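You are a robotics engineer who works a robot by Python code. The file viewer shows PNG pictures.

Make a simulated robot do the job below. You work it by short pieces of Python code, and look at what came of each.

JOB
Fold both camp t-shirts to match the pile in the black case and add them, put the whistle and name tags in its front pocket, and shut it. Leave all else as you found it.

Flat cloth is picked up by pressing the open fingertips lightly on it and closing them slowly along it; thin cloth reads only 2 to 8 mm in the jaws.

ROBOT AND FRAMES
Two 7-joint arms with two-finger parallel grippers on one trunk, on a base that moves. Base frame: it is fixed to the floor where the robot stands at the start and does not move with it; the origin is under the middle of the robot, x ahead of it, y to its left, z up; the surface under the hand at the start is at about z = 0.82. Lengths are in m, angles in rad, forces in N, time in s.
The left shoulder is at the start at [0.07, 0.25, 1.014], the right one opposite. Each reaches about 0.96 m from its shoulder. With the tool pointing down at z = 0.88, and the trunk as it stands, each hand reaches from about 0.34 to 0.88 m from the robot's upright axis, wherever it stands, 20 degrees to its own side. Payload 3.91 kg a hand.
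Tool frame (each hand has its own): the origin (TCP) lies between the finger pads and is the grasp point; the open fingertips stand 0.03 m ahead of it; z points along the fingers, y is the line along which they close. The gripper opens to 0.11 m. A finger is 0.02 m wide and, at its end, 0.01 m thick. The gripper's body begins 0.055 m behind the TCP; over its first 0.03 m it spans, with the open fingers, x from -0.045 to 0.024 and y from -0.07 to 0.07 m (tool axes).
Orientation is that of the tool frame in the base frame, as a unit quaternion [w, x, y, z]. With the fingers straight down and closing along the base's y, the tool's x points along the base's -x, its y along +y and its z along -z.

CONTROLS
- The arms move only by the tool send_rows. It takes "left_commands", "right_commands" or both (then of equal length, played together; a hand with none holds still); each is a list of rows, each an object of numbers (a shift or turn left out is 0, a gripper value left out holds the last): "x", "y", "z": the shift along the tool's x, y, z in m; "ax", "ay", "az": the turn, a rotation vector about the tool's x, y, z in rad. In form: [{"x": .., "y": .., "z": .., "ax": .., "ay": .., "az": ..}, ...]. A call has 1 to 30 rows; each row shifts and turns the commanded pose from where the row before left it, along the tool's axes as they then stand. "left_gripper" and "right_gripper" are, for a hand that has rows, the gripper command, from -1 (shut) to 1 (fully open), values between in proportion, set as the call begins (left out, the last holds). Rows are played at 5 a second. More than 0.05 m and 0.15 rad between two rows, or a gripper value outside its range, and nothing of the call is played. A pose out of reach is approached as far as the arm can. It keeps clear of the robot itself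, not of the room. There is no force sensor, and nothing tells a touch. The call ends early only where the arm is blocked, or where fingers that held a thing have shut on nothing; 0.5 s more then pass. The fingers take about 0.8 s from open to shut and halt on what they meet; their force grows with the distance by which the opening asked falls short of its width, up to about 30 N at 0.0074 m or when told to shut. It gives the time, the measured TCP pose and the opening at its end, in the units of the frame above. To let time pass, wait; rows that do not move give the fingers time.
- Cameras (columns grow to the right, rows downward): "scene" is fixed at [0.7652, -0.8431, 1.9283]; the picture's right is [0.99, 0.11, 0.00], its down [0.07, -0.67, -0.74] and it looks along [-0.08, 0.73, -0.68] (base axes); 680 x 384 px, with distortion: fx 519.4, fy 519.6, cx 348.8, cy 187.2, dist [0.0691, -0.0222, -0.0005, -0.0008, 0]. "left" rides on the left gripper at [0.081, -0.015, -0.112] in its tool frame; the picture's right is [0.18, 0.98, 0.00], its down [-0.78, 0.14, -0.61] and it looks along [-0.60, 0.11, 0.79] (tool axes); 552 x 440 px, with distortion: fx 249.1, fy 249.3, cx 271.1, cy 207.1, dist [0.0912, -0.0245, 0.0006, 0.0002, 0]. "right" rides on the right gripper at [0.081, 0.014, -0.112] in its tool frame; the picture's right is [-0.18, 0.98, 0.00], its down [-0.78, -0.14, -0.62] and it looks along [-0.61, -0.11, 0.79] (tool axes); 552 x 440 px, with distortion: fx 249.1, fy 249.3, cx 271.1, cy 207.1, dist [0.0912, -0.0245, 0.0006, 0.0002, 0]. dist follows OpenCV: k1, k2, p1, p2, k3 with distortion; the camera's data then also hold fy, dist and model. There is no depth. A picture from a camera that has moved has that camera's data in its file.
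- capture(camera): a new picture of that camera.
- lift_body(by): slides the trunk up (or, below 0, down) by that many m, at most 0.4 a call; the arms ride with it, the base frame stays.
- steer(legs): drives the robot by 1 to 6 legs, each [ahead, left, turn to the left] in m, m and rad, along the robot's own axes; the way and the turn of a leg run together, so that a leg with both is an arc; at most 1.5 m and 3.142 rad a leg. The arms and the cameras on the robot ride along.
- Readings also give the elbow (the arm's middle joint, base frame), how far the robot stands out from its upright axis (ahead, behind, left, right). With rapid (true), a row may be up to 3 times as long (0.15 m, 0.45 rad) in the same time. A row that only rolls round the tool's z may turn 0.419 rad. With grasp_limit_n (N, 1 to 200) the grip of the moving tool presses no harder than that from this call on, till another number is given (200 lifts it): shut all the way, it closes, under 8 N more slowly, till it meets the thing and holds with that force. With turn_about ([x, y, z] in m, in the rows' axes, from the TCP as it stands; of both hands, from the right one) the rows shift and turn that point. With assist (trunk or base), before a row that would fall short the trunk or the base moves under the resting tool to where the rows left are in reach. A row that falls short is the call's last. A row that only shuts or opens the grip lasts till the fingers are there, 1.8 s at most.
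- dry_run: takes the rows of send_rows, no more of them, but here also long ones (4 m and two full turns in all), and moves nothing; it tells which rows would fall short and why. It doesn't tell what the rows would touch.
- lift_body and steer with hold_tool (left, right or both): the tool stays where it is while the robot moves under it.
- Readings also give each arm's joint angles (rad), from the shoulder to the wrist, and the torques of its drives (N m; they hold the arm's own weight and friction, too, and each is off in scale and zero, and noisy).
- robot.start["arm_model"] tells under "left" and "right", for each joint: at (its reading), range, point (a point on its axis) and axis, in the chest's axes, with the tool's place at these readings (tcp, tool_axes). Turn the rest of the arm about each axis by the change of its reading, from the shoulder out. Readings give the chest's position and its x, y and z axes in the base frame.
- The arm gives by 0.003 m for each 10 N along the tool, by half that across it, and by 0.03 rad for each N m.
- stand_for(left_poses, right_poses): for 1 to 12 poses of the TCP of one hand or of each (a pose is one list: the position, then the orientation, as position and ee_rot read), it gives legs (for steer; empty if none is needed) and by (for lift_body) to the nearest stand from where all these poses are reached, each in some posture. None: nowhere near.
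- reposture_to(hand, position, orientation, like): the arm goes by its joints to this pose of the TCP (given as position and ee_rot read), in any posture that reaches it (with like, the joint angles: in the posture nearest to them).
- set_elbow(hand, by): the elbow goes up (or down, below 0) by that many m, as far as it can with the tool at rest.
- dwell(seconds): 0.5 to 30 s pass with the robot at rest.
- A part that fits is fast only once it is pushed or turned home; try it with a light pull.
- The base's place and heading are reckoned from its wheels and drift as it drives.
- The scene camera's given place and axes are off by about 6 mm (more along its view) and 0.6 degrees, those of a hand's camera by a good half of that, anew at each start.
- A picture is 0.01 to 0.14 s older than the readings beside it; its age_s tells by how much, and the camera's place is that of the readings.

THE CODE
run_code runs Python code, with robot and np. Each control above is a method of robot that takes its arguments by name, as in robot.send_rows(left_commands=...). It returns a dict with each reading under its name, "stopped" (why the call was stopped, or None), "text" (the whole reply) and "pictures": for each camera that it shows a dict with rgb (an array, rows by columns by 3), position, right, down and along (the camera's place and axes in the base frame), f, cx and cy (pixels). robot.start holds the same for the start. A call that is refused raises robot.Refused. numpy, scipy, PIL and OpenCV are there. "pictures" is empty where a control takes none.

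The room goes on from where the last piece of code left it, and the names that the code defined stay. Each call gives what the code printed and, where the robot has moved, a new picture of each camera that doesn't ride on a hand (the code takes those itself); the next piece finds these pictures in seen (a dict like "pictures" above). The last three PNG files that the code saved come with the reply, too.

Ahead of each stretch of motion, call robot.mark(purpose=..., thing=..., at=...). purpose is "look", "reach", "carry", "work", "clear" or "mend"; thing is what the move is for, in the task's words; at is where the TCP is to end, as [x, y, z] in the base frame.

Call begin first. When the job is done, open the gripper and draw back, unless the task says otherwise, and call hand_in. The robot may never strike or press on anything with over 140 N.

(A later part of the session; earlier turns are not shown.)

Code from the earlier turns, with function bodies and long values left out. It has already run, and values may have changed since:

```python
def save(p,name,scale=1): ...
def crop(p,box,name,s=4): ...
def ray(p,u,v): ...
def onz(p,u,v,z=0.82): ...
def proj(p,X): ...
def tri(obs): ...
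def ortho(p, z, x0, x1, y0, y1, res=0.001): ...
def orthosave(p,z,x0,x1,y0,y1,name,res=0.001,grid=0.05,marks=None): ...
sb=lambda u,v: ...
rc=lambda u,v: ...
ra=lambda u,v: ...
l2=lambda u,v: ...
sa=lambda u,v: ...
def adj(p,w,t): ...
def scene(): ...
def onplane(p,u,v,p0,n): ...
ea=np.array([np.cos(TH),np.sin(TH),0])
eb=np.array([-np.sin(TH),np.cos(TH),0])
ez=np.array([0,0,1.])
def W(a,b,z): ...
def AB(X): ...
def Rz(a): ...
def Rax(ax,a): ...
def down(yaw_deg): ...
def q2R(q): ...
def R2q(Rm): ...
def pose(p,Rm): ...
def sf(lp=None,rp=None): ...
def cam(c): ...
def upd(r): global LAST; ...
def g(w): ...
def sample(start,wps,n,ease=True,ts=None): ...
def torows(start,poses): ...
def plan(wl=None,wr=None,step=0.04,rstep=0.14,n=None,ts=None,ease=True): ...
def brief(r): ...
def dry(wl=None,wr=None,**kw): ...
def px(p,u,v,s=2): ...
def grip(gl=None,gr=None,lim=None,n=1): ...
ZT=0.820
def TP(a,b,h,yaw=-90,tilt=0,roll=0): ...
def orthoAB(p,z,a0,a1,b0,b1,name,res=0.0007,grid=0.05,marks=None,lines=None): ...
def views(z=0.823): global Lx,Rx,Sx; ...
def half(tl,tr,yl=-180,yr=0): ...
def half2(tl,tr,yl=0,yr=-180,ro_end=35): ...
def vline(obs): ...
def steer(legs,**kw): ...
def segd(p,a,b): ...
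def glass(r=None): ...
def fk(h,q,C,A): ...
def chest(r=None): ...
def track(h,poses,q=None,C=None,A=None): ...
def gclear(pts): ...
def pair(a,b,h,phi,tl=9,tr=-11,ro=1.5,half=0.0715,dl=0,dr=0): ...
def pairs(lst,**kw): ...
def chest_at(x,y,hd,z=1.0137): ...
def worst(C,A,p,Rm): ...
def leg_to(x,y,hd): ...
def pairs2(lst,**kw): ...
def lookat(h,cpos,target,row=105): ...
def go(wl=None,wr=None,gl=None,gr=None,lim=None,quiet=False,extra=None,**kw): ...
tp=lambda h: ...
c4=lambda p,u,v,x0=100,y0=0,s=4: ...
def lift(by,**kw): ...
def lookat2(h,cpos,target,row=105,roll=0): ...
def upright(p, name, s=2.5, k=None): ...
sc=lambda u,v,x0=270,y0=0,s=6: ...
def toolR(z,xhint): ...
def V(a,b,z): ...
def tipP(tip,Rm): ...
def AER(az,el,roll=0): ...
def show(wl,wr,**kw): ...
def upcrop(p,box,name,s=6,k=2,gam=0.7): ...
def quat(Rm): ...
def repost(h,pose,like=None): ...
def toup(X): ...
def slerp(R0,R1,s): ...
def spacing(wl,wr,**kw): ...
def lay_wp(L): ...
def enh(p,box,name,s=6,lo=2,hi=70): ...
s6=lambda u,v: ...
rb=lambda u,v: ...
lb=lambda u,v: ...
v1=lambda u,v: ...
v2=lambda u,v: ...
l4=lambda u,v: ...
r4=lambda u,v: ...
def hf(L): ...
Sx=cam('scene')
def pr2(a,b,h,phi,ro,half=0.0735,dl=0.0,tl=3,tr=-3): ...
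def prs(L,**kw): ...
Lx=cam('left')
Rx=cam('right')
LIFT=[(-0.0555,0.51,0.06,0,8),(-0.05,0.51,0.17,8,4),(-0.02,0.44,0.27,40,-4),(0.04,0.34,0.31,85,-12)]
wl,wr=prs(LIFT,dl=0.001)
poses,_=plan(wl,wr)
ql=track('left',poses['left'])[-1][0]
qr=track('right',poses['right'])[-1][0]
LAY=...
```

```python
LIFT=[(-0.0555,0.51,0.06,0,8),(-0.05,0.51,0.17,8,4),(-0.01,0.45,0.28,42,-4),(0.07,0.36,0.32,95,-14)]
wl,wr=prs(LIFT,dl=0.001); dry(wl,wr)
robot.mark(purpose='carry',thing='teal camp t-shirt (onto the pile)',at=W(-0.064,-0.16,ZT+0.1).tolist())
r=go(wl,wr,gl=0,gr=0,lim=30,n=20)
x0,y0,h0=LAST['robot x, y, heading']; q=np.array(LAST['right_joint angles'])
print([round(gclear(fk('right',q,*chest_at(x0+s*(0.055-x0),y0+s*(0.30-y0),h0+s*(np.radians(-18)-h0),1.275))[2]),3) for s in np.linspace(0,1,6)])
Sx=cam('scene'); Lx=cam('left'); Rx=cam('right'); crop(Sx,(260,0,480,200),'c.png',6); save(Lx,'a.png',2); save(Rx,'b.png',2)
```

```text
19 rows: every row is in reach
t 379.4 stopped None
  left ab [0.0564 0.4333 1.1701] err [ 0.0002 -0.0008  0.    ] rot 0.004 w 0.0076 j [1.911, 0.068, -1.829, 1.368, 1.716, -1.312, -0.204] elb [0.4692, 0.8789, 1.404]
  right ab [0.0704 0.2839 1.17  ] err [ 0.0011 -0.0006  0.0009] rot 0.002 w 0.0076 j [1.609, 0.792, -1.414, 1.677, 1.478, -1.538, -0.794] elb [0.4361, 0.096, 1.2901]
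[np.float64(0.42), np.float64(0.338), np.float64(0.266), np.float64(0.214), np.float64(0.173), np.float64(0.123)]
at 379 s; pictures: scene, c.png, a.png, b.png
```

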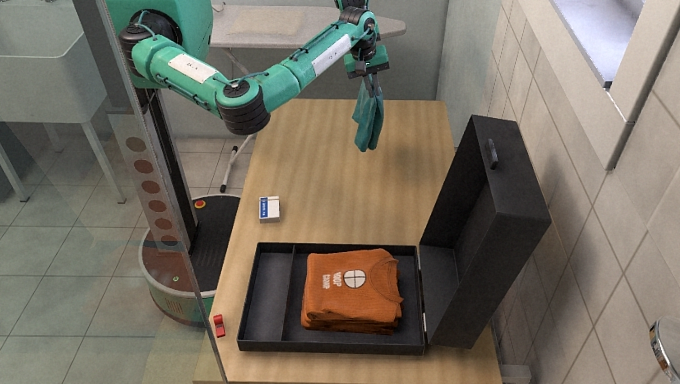

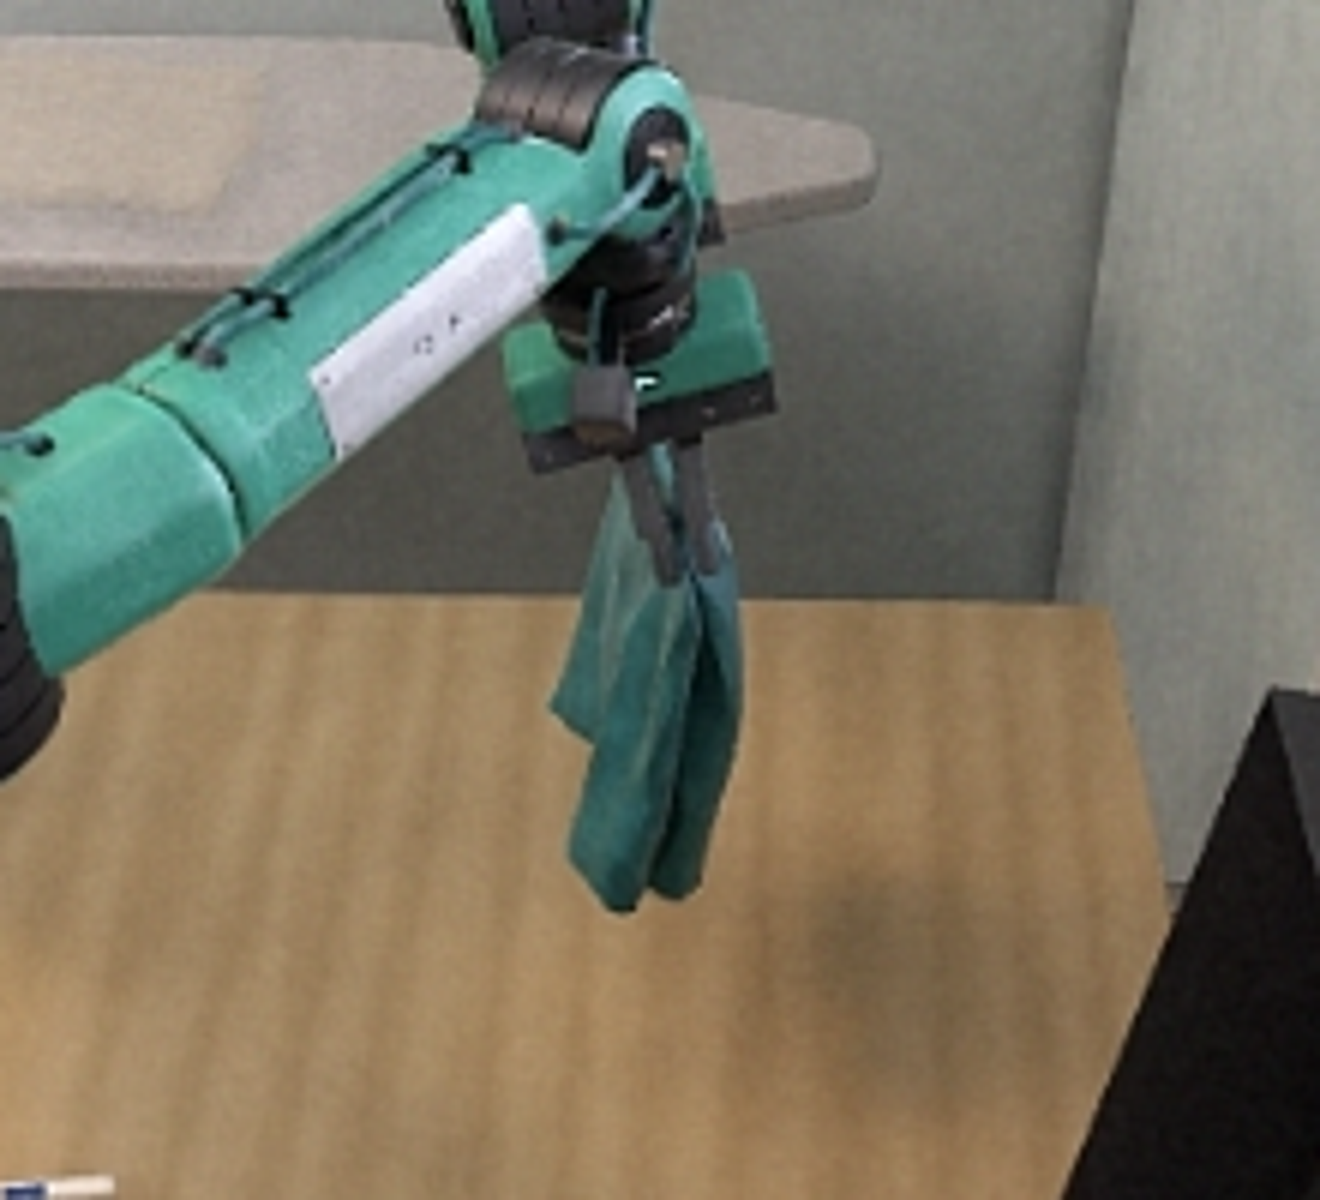

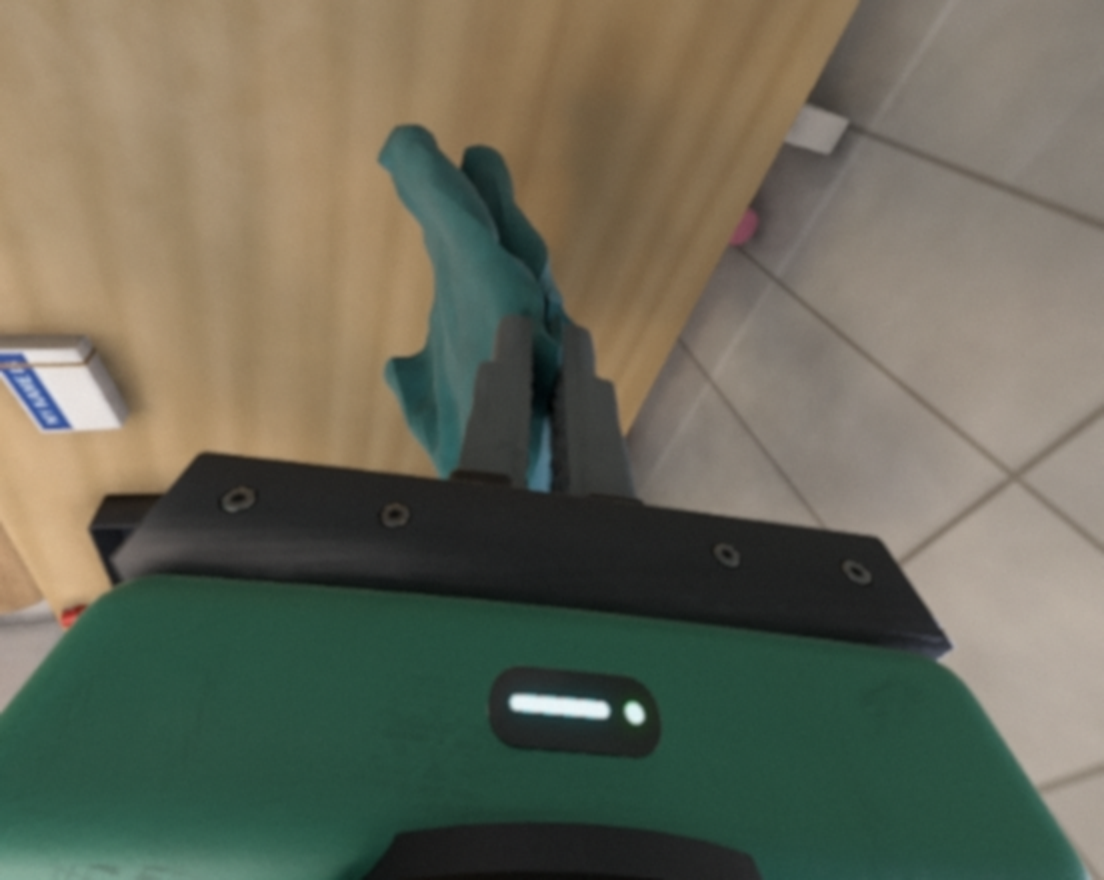

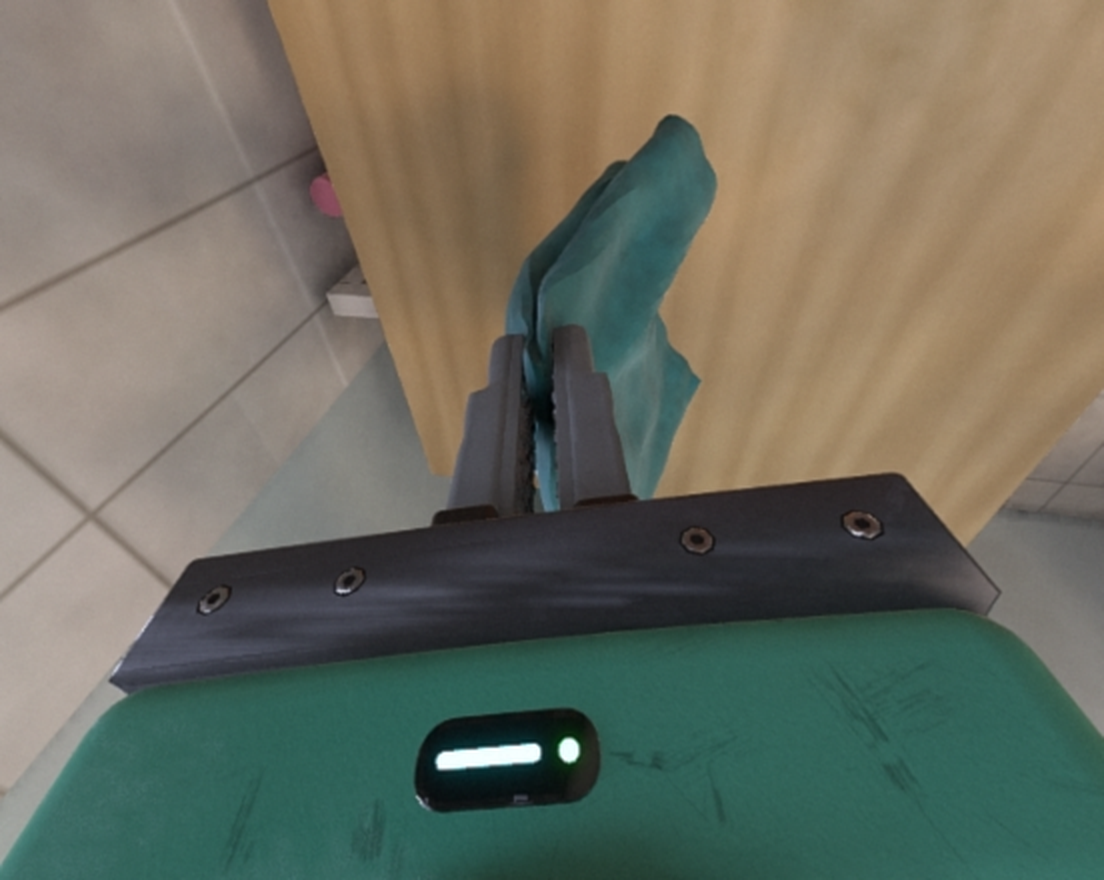

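```python
s7=lambda u,v: sc(u,v,260,0,6)
for nm,obs in (('hem near',[s7(622,910),px(Rx,675,117)]),('collar near',[s7(680,898),px(Rx,620,162)]),('hem far',[s7(552,705),px(Lx,380,158),px(Rx,700,380)]),('hem near2',[s7(570,855),px(Rx,716,185),px(Lx,386,368)])):
    X,res=tri(obs); print(nm,AB(X),res)
r=steer([leg_to(0.055,0.30,np.radians(-18))]); print(glass())
Sx=cam('scene'); Lx=cam('left'); Rx=cam('right'); crop(Sx,(220,100,480,370),'c.png',4); save(Lx,'a.png',2); save(Rx,'b.png',2)
```

```text
hem near [0.0457 0.2657 0.9608] [0.0003, 0.0003]
collar near [0.0751 0.2886 0.9511] [0.0002, 0.0002]
hem far [0.0122 0.4288 0.9706] [0.0052, 0.0036, 0.0019]
hem near2 [0.0221 0.2946 0.9734] [0.0032, 0.001, 0.0037]
t 383.0 stopped None
  left ab [-0.0336 -0.0975  1.1702] err [0. 0. 0.] rot 0.000 w 0.0076 j [1.909, 0.066, -1.829, 1.368, 1.716, -1.312, -0.202] elb [0.5662, 0.402, 1.4039]
  right ab [-0.0777 -0.2412  1.1691] err [0. 0. 0.] rot 0.000 w 0.0076 j [1.607, 0.794, -1.414, 1.676, 1.48, -1.536, -0.805] elb [0.2339, -0.3082, 1.29]
[0.0543, 0.3016, -0.328]
0.119
at 383 s; pictures: scene, c.png, a.png, b.png
```

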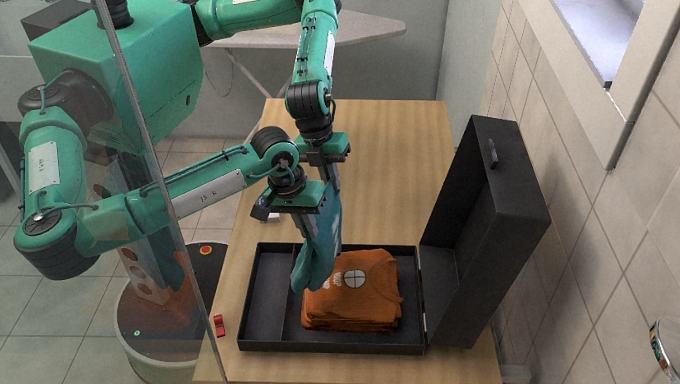

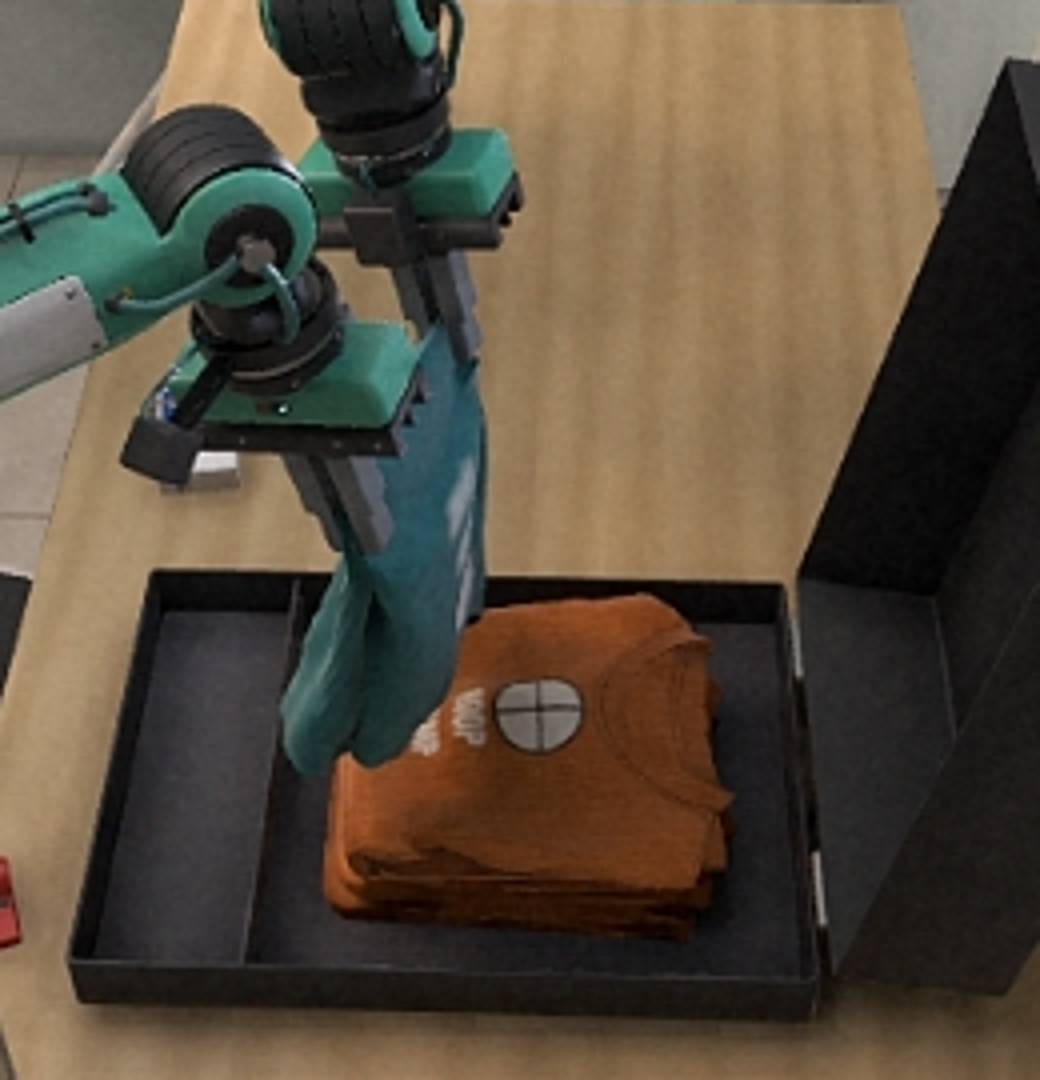

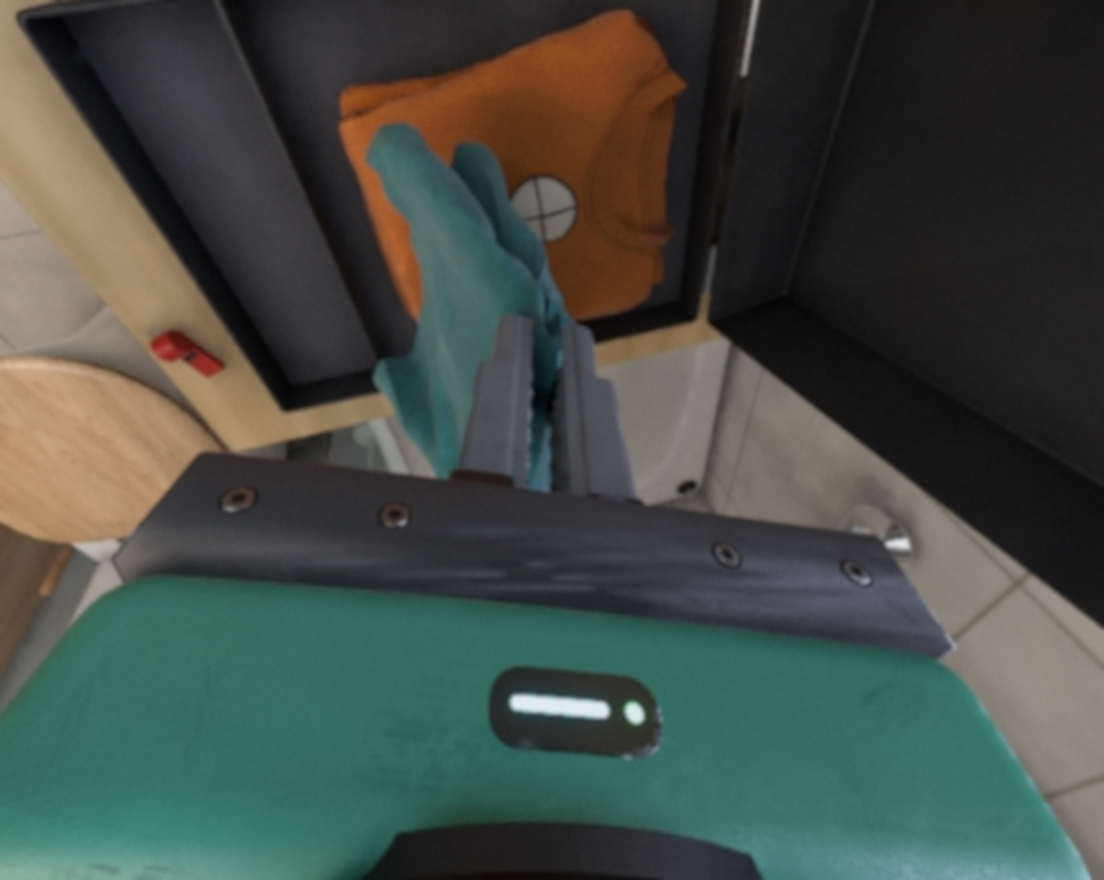

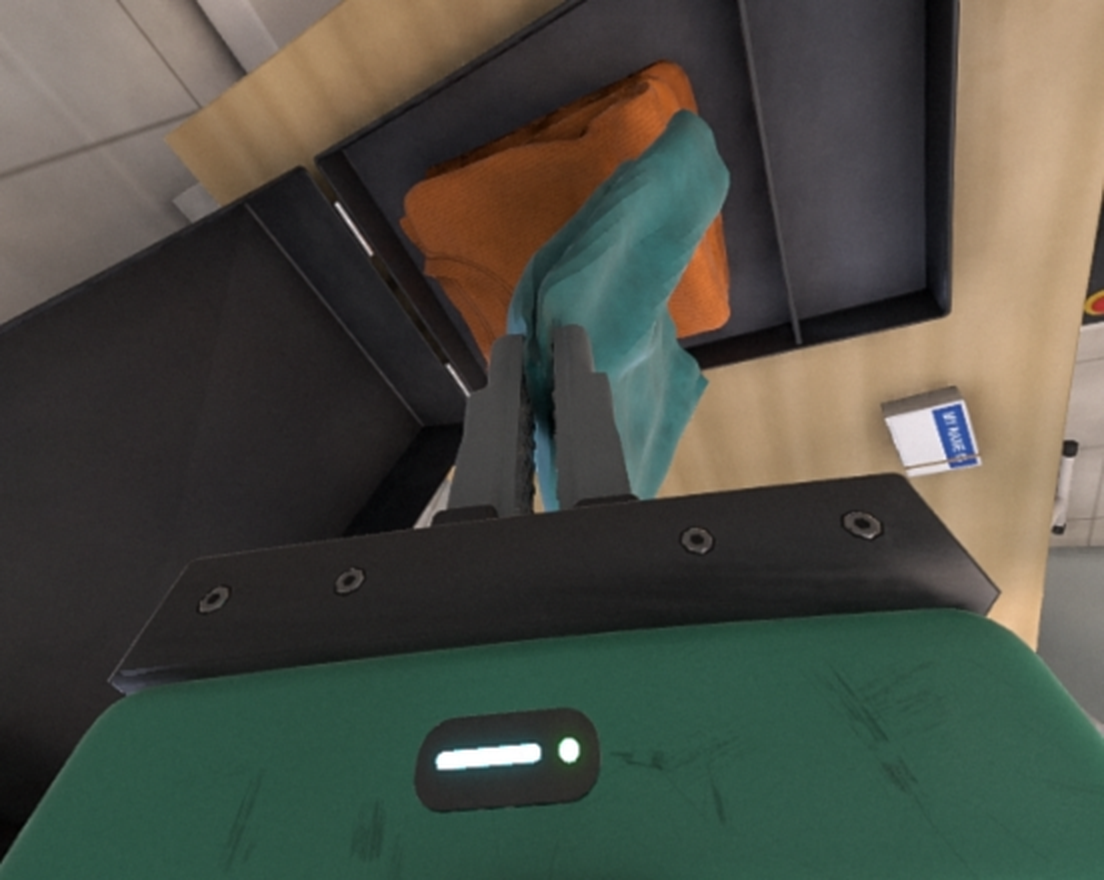

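```python
for nm,o,z in (('L frontR',px(Lx,283,410),0.863),('L frontL',px(Lx,20,12),0.863),('R frontL',px(Rx,950,315),0.863),('R backR',px(Rx,316,158),0.863),('R divL',px(Rx,798,343),0.863),
               ('L tipL',px(Lx,686,87),0.875),('L tipR',px(Lx,671,235),0.875),('L ball',px(Lx,541,209),0.892),('L shL',px(Lx,628,12),0.872),('L foldL',px(Lx,342,122),0.872),('R shR',px(Rx,410,188),0.872),('R foldR',px(Rx,648,80),0.872),('R pileR',px(Rx,675,63),0.855),('R foldL',px(Rx,728,325),0.872),('R tipR',px(Rx,424,273),0.875)):
    print(nm,AB(onz(*o,z)))
s8=lambda u,v: sc(u,v,220,100,4)
print('ball',[AB(x) if i==0 else x for i,x in enumerate(tri([s8(538,711),px(Lx,541,209)]))])
print('tipR',[AB(x) if i==0 else x for i,x in enumerate(tri([s8(733,797),px(Lx,671,235),px(Rx,424,273)]))])
print('tipL',[AB(x) if i==0 else x for i,x in enumerate(tri([s8(712,640),px(Lx,686,87)]))])
```

```text
L frontR [-0.2463 -0.3127  0.863 ]
L frontL [-0.2368 -0.0187  0.863 ]
R frontL [-0.2397 -0.009   0.863 ]
R backR [ 0.1811 -0.3208  0.863 ]
R divL [-0.1387 -0.0173  0.863 ]
L tipL [ 0.1419 -0.1095  0.875 ]
L tipR [ 0.1392 -0.2178  0.875 ]
L ball [ 0.0234 -0.1625  0.892 ]
L shL [ 0.099  -0.0622  0.872 ]
L foldL [-0.0978 -0.089   0.872 ]
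R shR [ 0.1117 -0.2704  0.872 ]
R foldR [-0.0877 -0.2566  0.872 ]
R pileR [-0.1039 -0.2552  0.855 ]
R foldL [-0.0913 -0.0602  0.872 ]
R tipR [ 0.1462 -0.2054  0.875 ]
ball [array([ 0.024 , -0.158 ,  0.9018]), [0.0024, 0.0024]]
tipR [array([ 0.1384, -0.2094,  0.8877]), [0.0061, 0.0052, 0.0014]]
tipL [array([ 0.1324, -0.1012,  0.9029]), [0.0035, 0.0035]]
at 383 s; pictures: none, as the robot has not moved
```

```python
APP=[(0.06,-0.165,0.315,84,-20),(0.172,-0.162,0.285,91,-27)]
LAY=[(0.168,-0.162,0.265,91,-27),(0.142,-0.162,0.244,91,-27),(0.08,-0.162,0.203,91,-28),(0.005,-0.162,0.152,91,-30),(-0.042,-0.162,0.11,91,-32),(-0.063,-0.162,0.083,91,-34)]
wl,wr=prs(APP); show(wl,wr)
wl2,wr2=prs(APP+LAY); show(wl2,wr2)
```

```text
left [ 1.89  0.06 -1.88  1.23  1.66 -1.3  -0.18] elb [0.57 0.39 1.4 ] res 0.000
  left [ 1.83  0.02 -1.95  1.    1.59 -1.25 -0.21] elb [0.57 0.38 1.37] res 0.000
  left [ 1.78 -0.02 -1.98  0.86  1.55 -1.22 -0.24] elb [0.57 0.36 1.35] res 0.000
  right [ 1.59  0.63 -1.42  1.4   1.44 -1.44 -1.05] elb [ 0.29 -0.27  1.28] res 0.000
  right [ 1.56  0.4  -1.4   1.    1.43 -1.28 -1.36] elb [ 0.36 -0.21  1.27] res 0.000
  right [ 1.54  0.26 -1.38  0.73  1.45 -1.2  -1.55] elb [ 0.39 -0.16  1.27] res 0.000
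  glass 0.11
8 rows: every row is in reach
  left [ 1.79 -0.02 -1.97  0.86  1.57 -1.23 -0.26] elb [0.57 0.36 1.36] res 0.000
  left [ 1.76 -0.03 -2.11  1.34  1.34 -1.16  0.33] elb [0.57 0.36 1.34] res 0.000
  left [ 1.67 -0.17 -2.21  1.46  1.16 -1.2   0.67] elb [0.55 0.31 1.3 ] res 0.000
  right [ 1.57  0.32 -1.39  0.85  1.44 -1.27 -1.44] elb [ 0.38 -0.18  1.28] res 0.000
  right [ 1.35  0.67 -1.46  1.44  1.27 -1.03 -1.2 ] elb [ 0.27 -0.28  1.21] res 0.000
  right [ 1.16  0.89 -1.51  1.73  1.   -0.81 -1.02] elb [ 0.18 -0.32  1.17] res 0.000
  glass 0.108
21 rows: every row is in reach
at 384 s; pictures: scene
```

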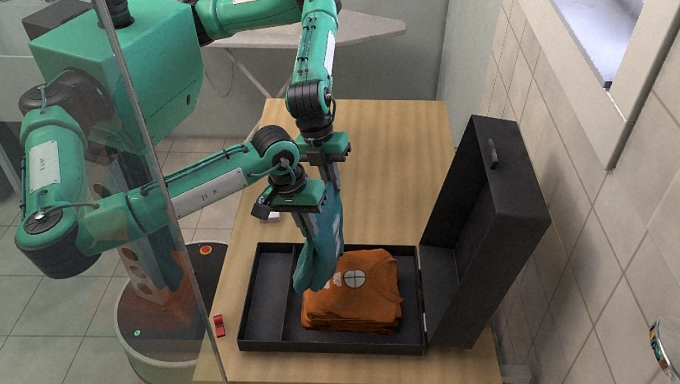

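```python
APP=[(0.06,-0.165,0.32,84,-20),(0.155,-0.162,0.305,90,-26),(0.172,-0.162,0.28,91,-27)]
wl,wr=prs(APP); r=go(wl,wr,n=11); print(glass())
Sx=cam('scene'); crop(Sx,(260,100,480,370),'a.png',4)
wl,wr=prs(LAY[:3]); r=go(wl,wr,n=8)
Sx=cam('scene'); crop(Sx,(260,100,480,370),'b.png',4); Rx=cam('right'); save(Rx,'c.png',2)
```

```text
t 386.7 stopped None
  left ab [ 0.1584 -0.0857  1.1263] err [ 0.0012  0.0016 -0.0004] rot 0.003 w 0.0073 j [1.782, -0.016, -1.972, 0.885, 1.536, -1.222, -0.222] elb [0.5679, 0.368, 1.3531]
  right ab [ 0.162  -0.2348  1.1265] err [ 0.0021  0.0026 -0.0002] rot 0.006 w 0.0073 j [1.531, 0.265, -1.363, 0.759, 1.426, -1.206, -1.531] elb [0.3862, -0.164, 1.2648]
0.167
t 389.0 stopped None
  left ab [ 0.0651 -0.0856  1.0495] err [0.0003 0.0016 0.    ] rot 0.009 w 0.0073 j [1.773, 0.003, -2.056, 1.22, 1.424, -1.168, 0.133] elb [0.5719, 0.3749, 1.347]
  right ab [ 0.068  -0.2351  1.0496] err [0.0005 0.0023 0.0001] rot 0.006 w 0.0073 j [1.398, 0.564, -1.417, 1.281, 1.325, -1.098, -1.288] elb [0.3058, -0.2529, 1.219]
at 389 s; pictures: scene, a.png, b.png, c.png
```

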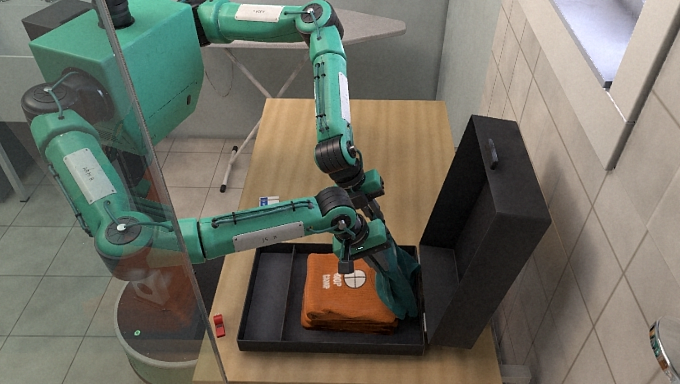

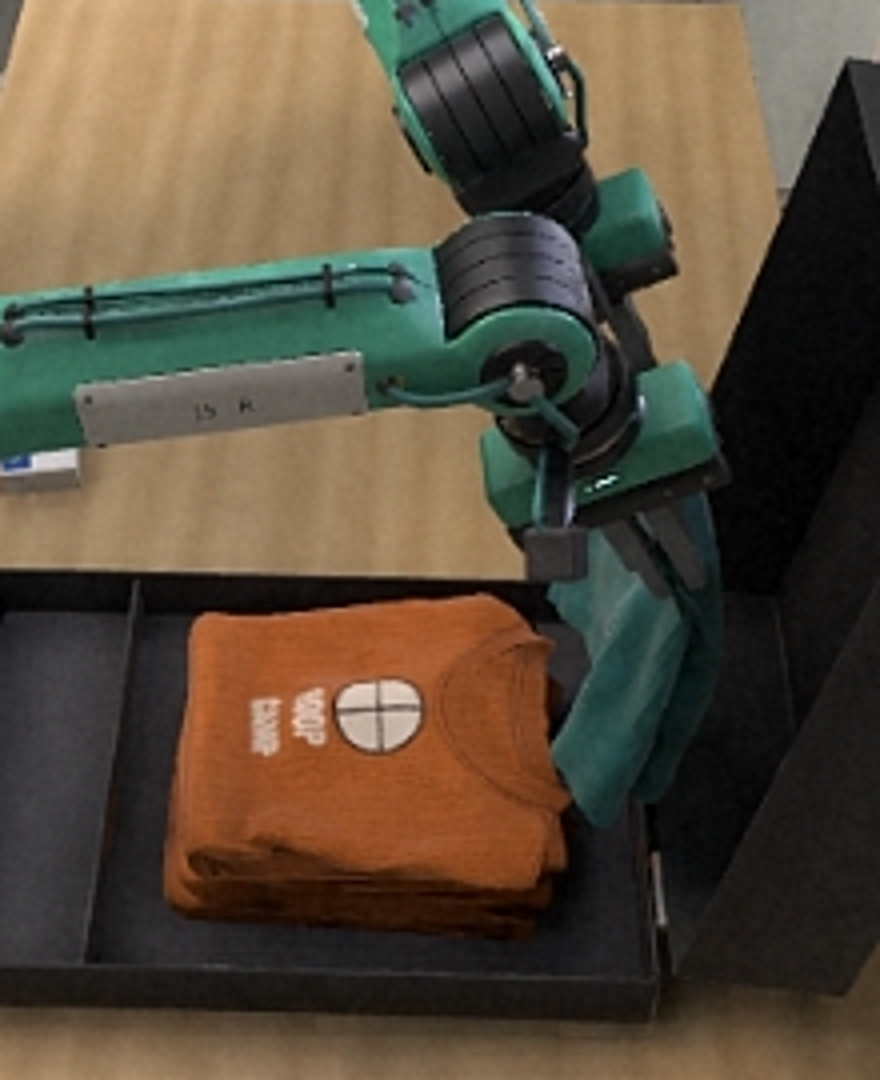

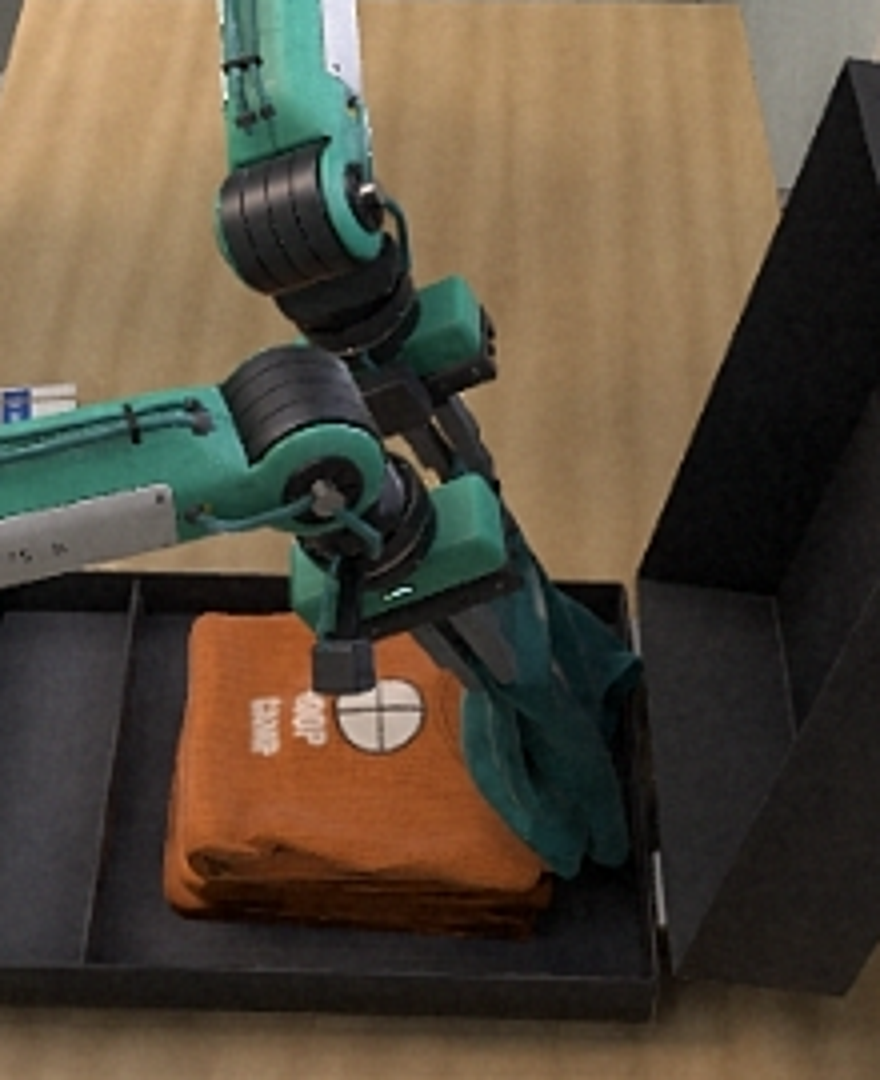

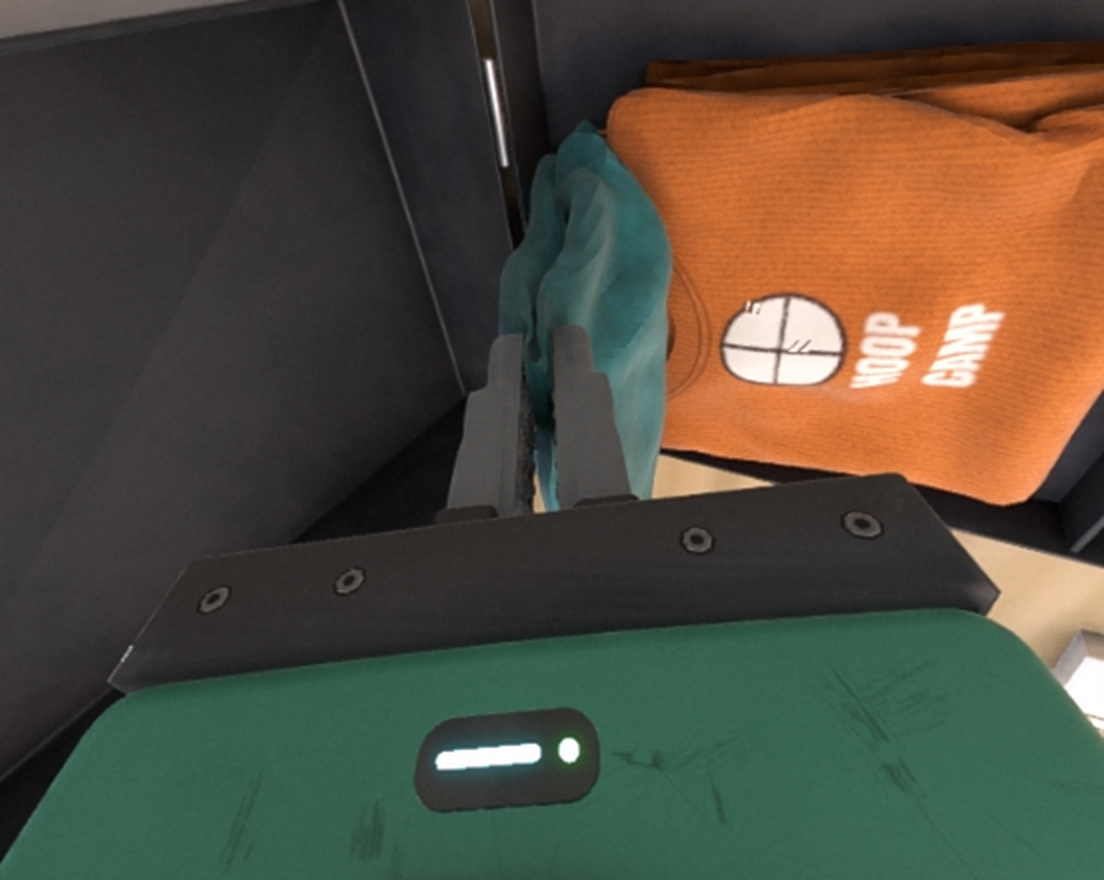

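```python
wl,wr=prs([(0.005,-0.163,0.152,91,-30),(-0.04,-0.164,0.11,91,-32),(-0.058,-0.164,0.084,91,-34)]); r=go(wl,wr,n=10); print(glass())
Sx=cam('scene'); crop(Sx,(260,180,440,360),'a.png',6); Rx=cam('right'); Lx=cam('left'); save(Lx,'b.png',2); save(Rx,'c.png',2)
```

```text
t 391.9 stopped None
  left ab [-0.0757 -0.0878  0.9287] err [ 0.0002  0.0014 -0.0001] rot 0.005 w 0.0076 j [1.63, -0.134, -2.152, 1.456, 1.115, -1.246, 0.637] elb [0.5549, 0.3239, 1.288]
  right ab [-0.0734 -0.2377  0.9294] err [-0.0001  0.0017  0.0006] rot 0.001 w 0.0073 j [1.154, 0.888, -1.489, 1.728, 1.009, -0.822, -1.028] elb [0.1801, -0.3173, 1.168]
0.131
at 392 s; pictures: scene, a.png, b.png, c.png
```

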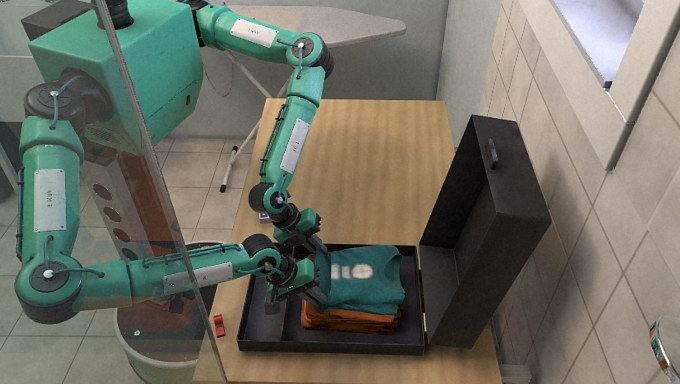

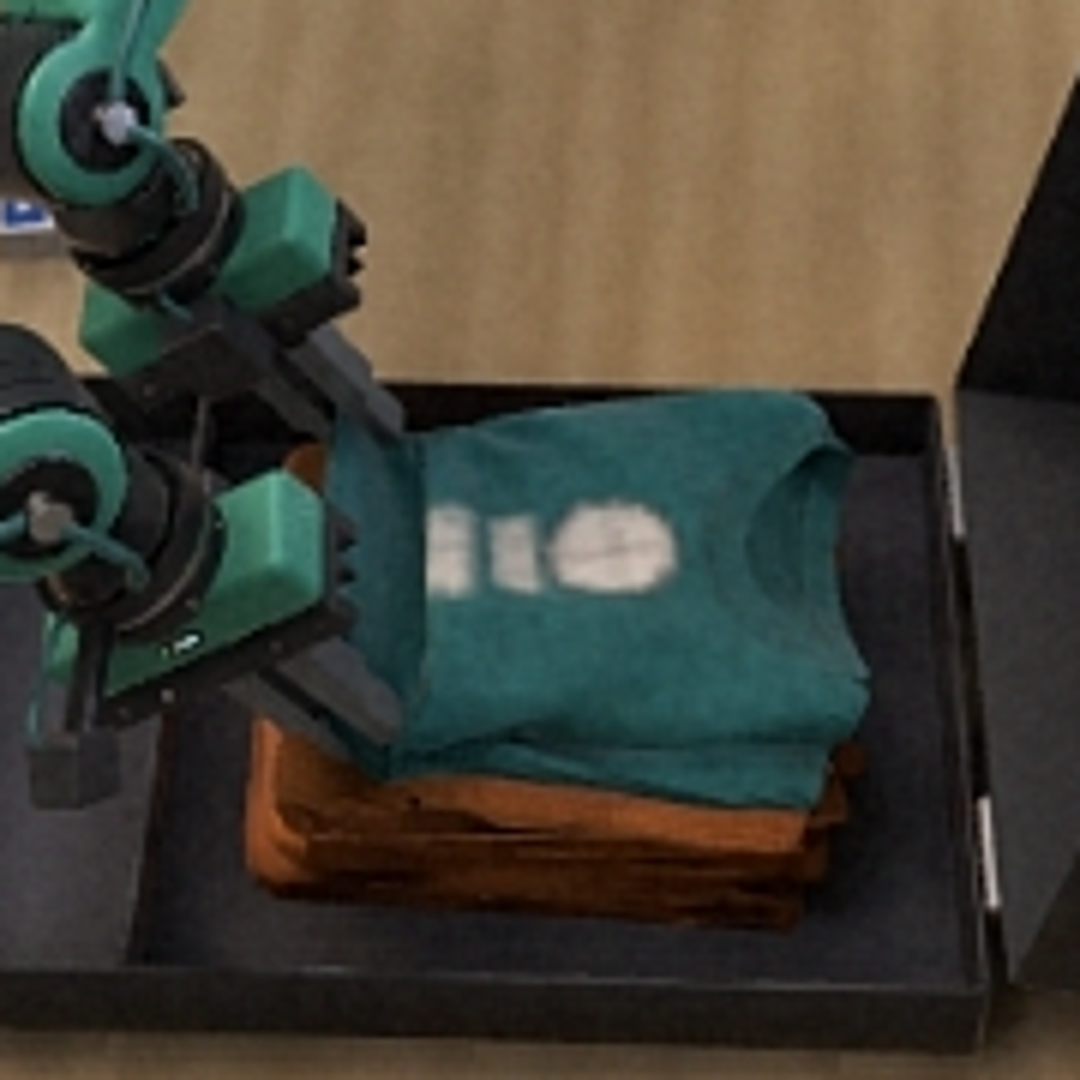

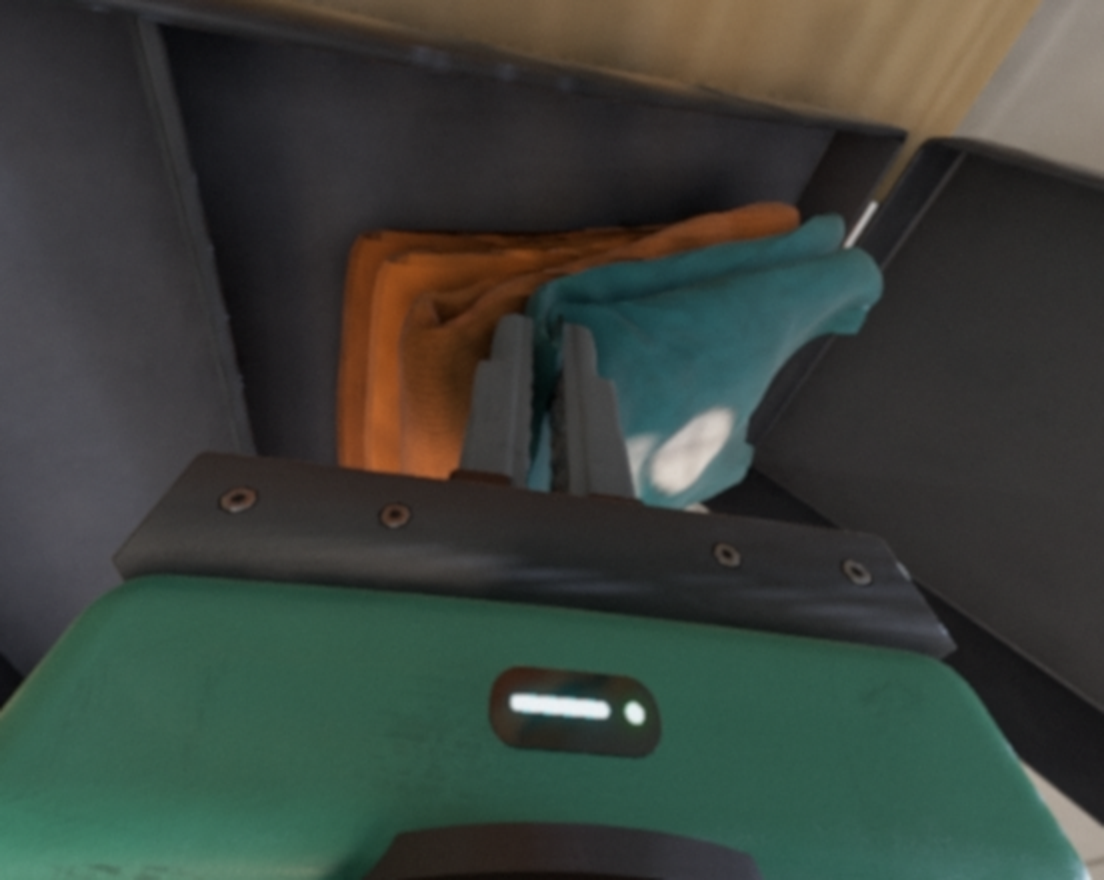

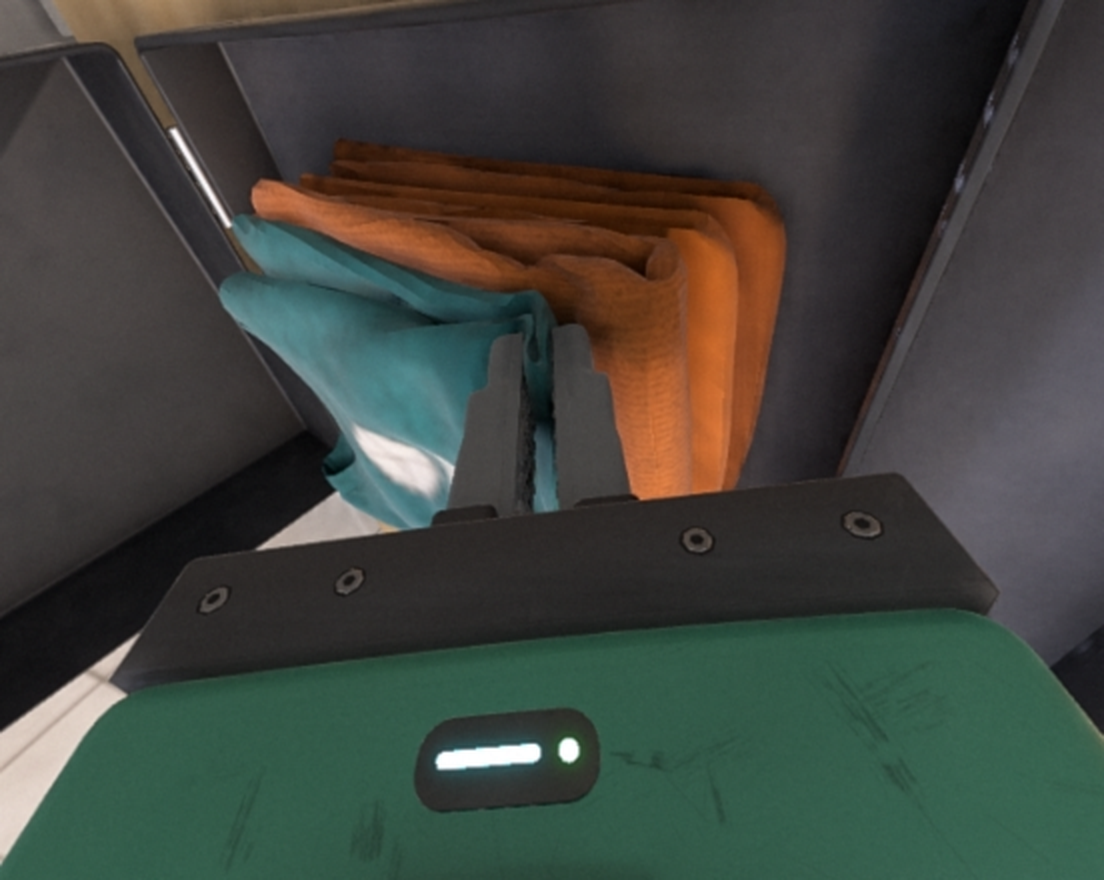

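```python
robot.mark(purpose='clear',thing='teal camp t-shirt',at=W(-0.11,-0.164,ZT+0.17).tolist())
grip(0.03,0.03)
wl,wr=prs([(-0.085,-0.164,0.108,91,-34),(-0.112,-0.164,0.145,91,-30)])
r=go(wl,wr,n=5)
wl=[TP(-0.165,0.02,0.16,-125,-12,0),TP(-0.222,0.145,0.10,-172,0,0)]
wr=[TP(-0.21,-0.24,0.15,98,-12,0),TP(-0.298,-0.248,0.085,104,0,0)]
show(wl,wr); print(min(worst(*chest(),*p) for p in wr))
Sx=cam('scene'); crop(Sx,(260,180,440,360),'a.png',6); Rx=cam('right'); Lx=cam('left'); save(Lx,'b.png',2); save(Rx,'c.png',2)
```

```text
t 397.1 stopped None
  left ab [-0.0757 -0.0878  0.9284] err [ 0.0002  0.0014 -0.0004] rot 0.004 w 0.0304 j [1.63, -0.138, -2.154, 1.456, 1.11, -1.251, 0.642] elb [0.554, 0.3221, 1.2881]
  right ab [-0.0734 -0.2376  0.9289] err [-0.0001  0.0018  0.0001] rot 0.008 w 0.0304 j [1.154, 0.888, -1.489, 1.73, 1.0, -0.827, -1.025] elb [0.1801, -0.3173, 1.168]
t 398.6 stopped None
  left ab [-0.1285 -0.0878  0.9905] err [-0.0003  0.0014 -0.0004] rot 0.005 w 0.0304 j [1.723, -0.129, -2.04, 1.59, 1.225, -1.337, 0.661] elb [0.553, 0.3261, 1.327]
  right ab [-0.1257 -0.2376  0.9916] err [-0.0002  0.0017  0.0007] rot 0.004 w 0.0304 j [1.246, 1.016, -1.477, 1.92, 1.114, -0.977, -1.019] elb [0.1431, -0.338, 1.2049]
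  left [ 1.78  0.07 -2.    1.84  1.39 -1.26  0.2 ] elb [0.58 0.4  1.35] res 0.000
  left [ 1.77  0.27 -2.05  2.11  1.42 -1.15 -0.39] elb [0.6  0.48 1.34] res 0.000
  left [ 1.72  0.35 -2.15  2.21  1.36 -1.07 -0.73] elb [0.6  0.51 1.32] res 0.000
  right [ 1.3   1.07 -1.51  2.    1.23 -1.18 -1.11] elb [ 0.13 -0.35  1.22] res 0.000
  right [ 1.31  1.14 -1.56  2.08  1.31 -1.33 -1.21] elb [ 0.1  -0.35  1.23] res 0.000
  right [ 1.25  1.17 -1.62  2.08  1.28 -1.33 -1.28] elb [ 0.08 -0.35  1.22] res 0.000
  glass 0.143
14 rows: every row is in reach
0.15996894535772105
at 399 s; pictures: scene, a.png, b.png, c.png
```

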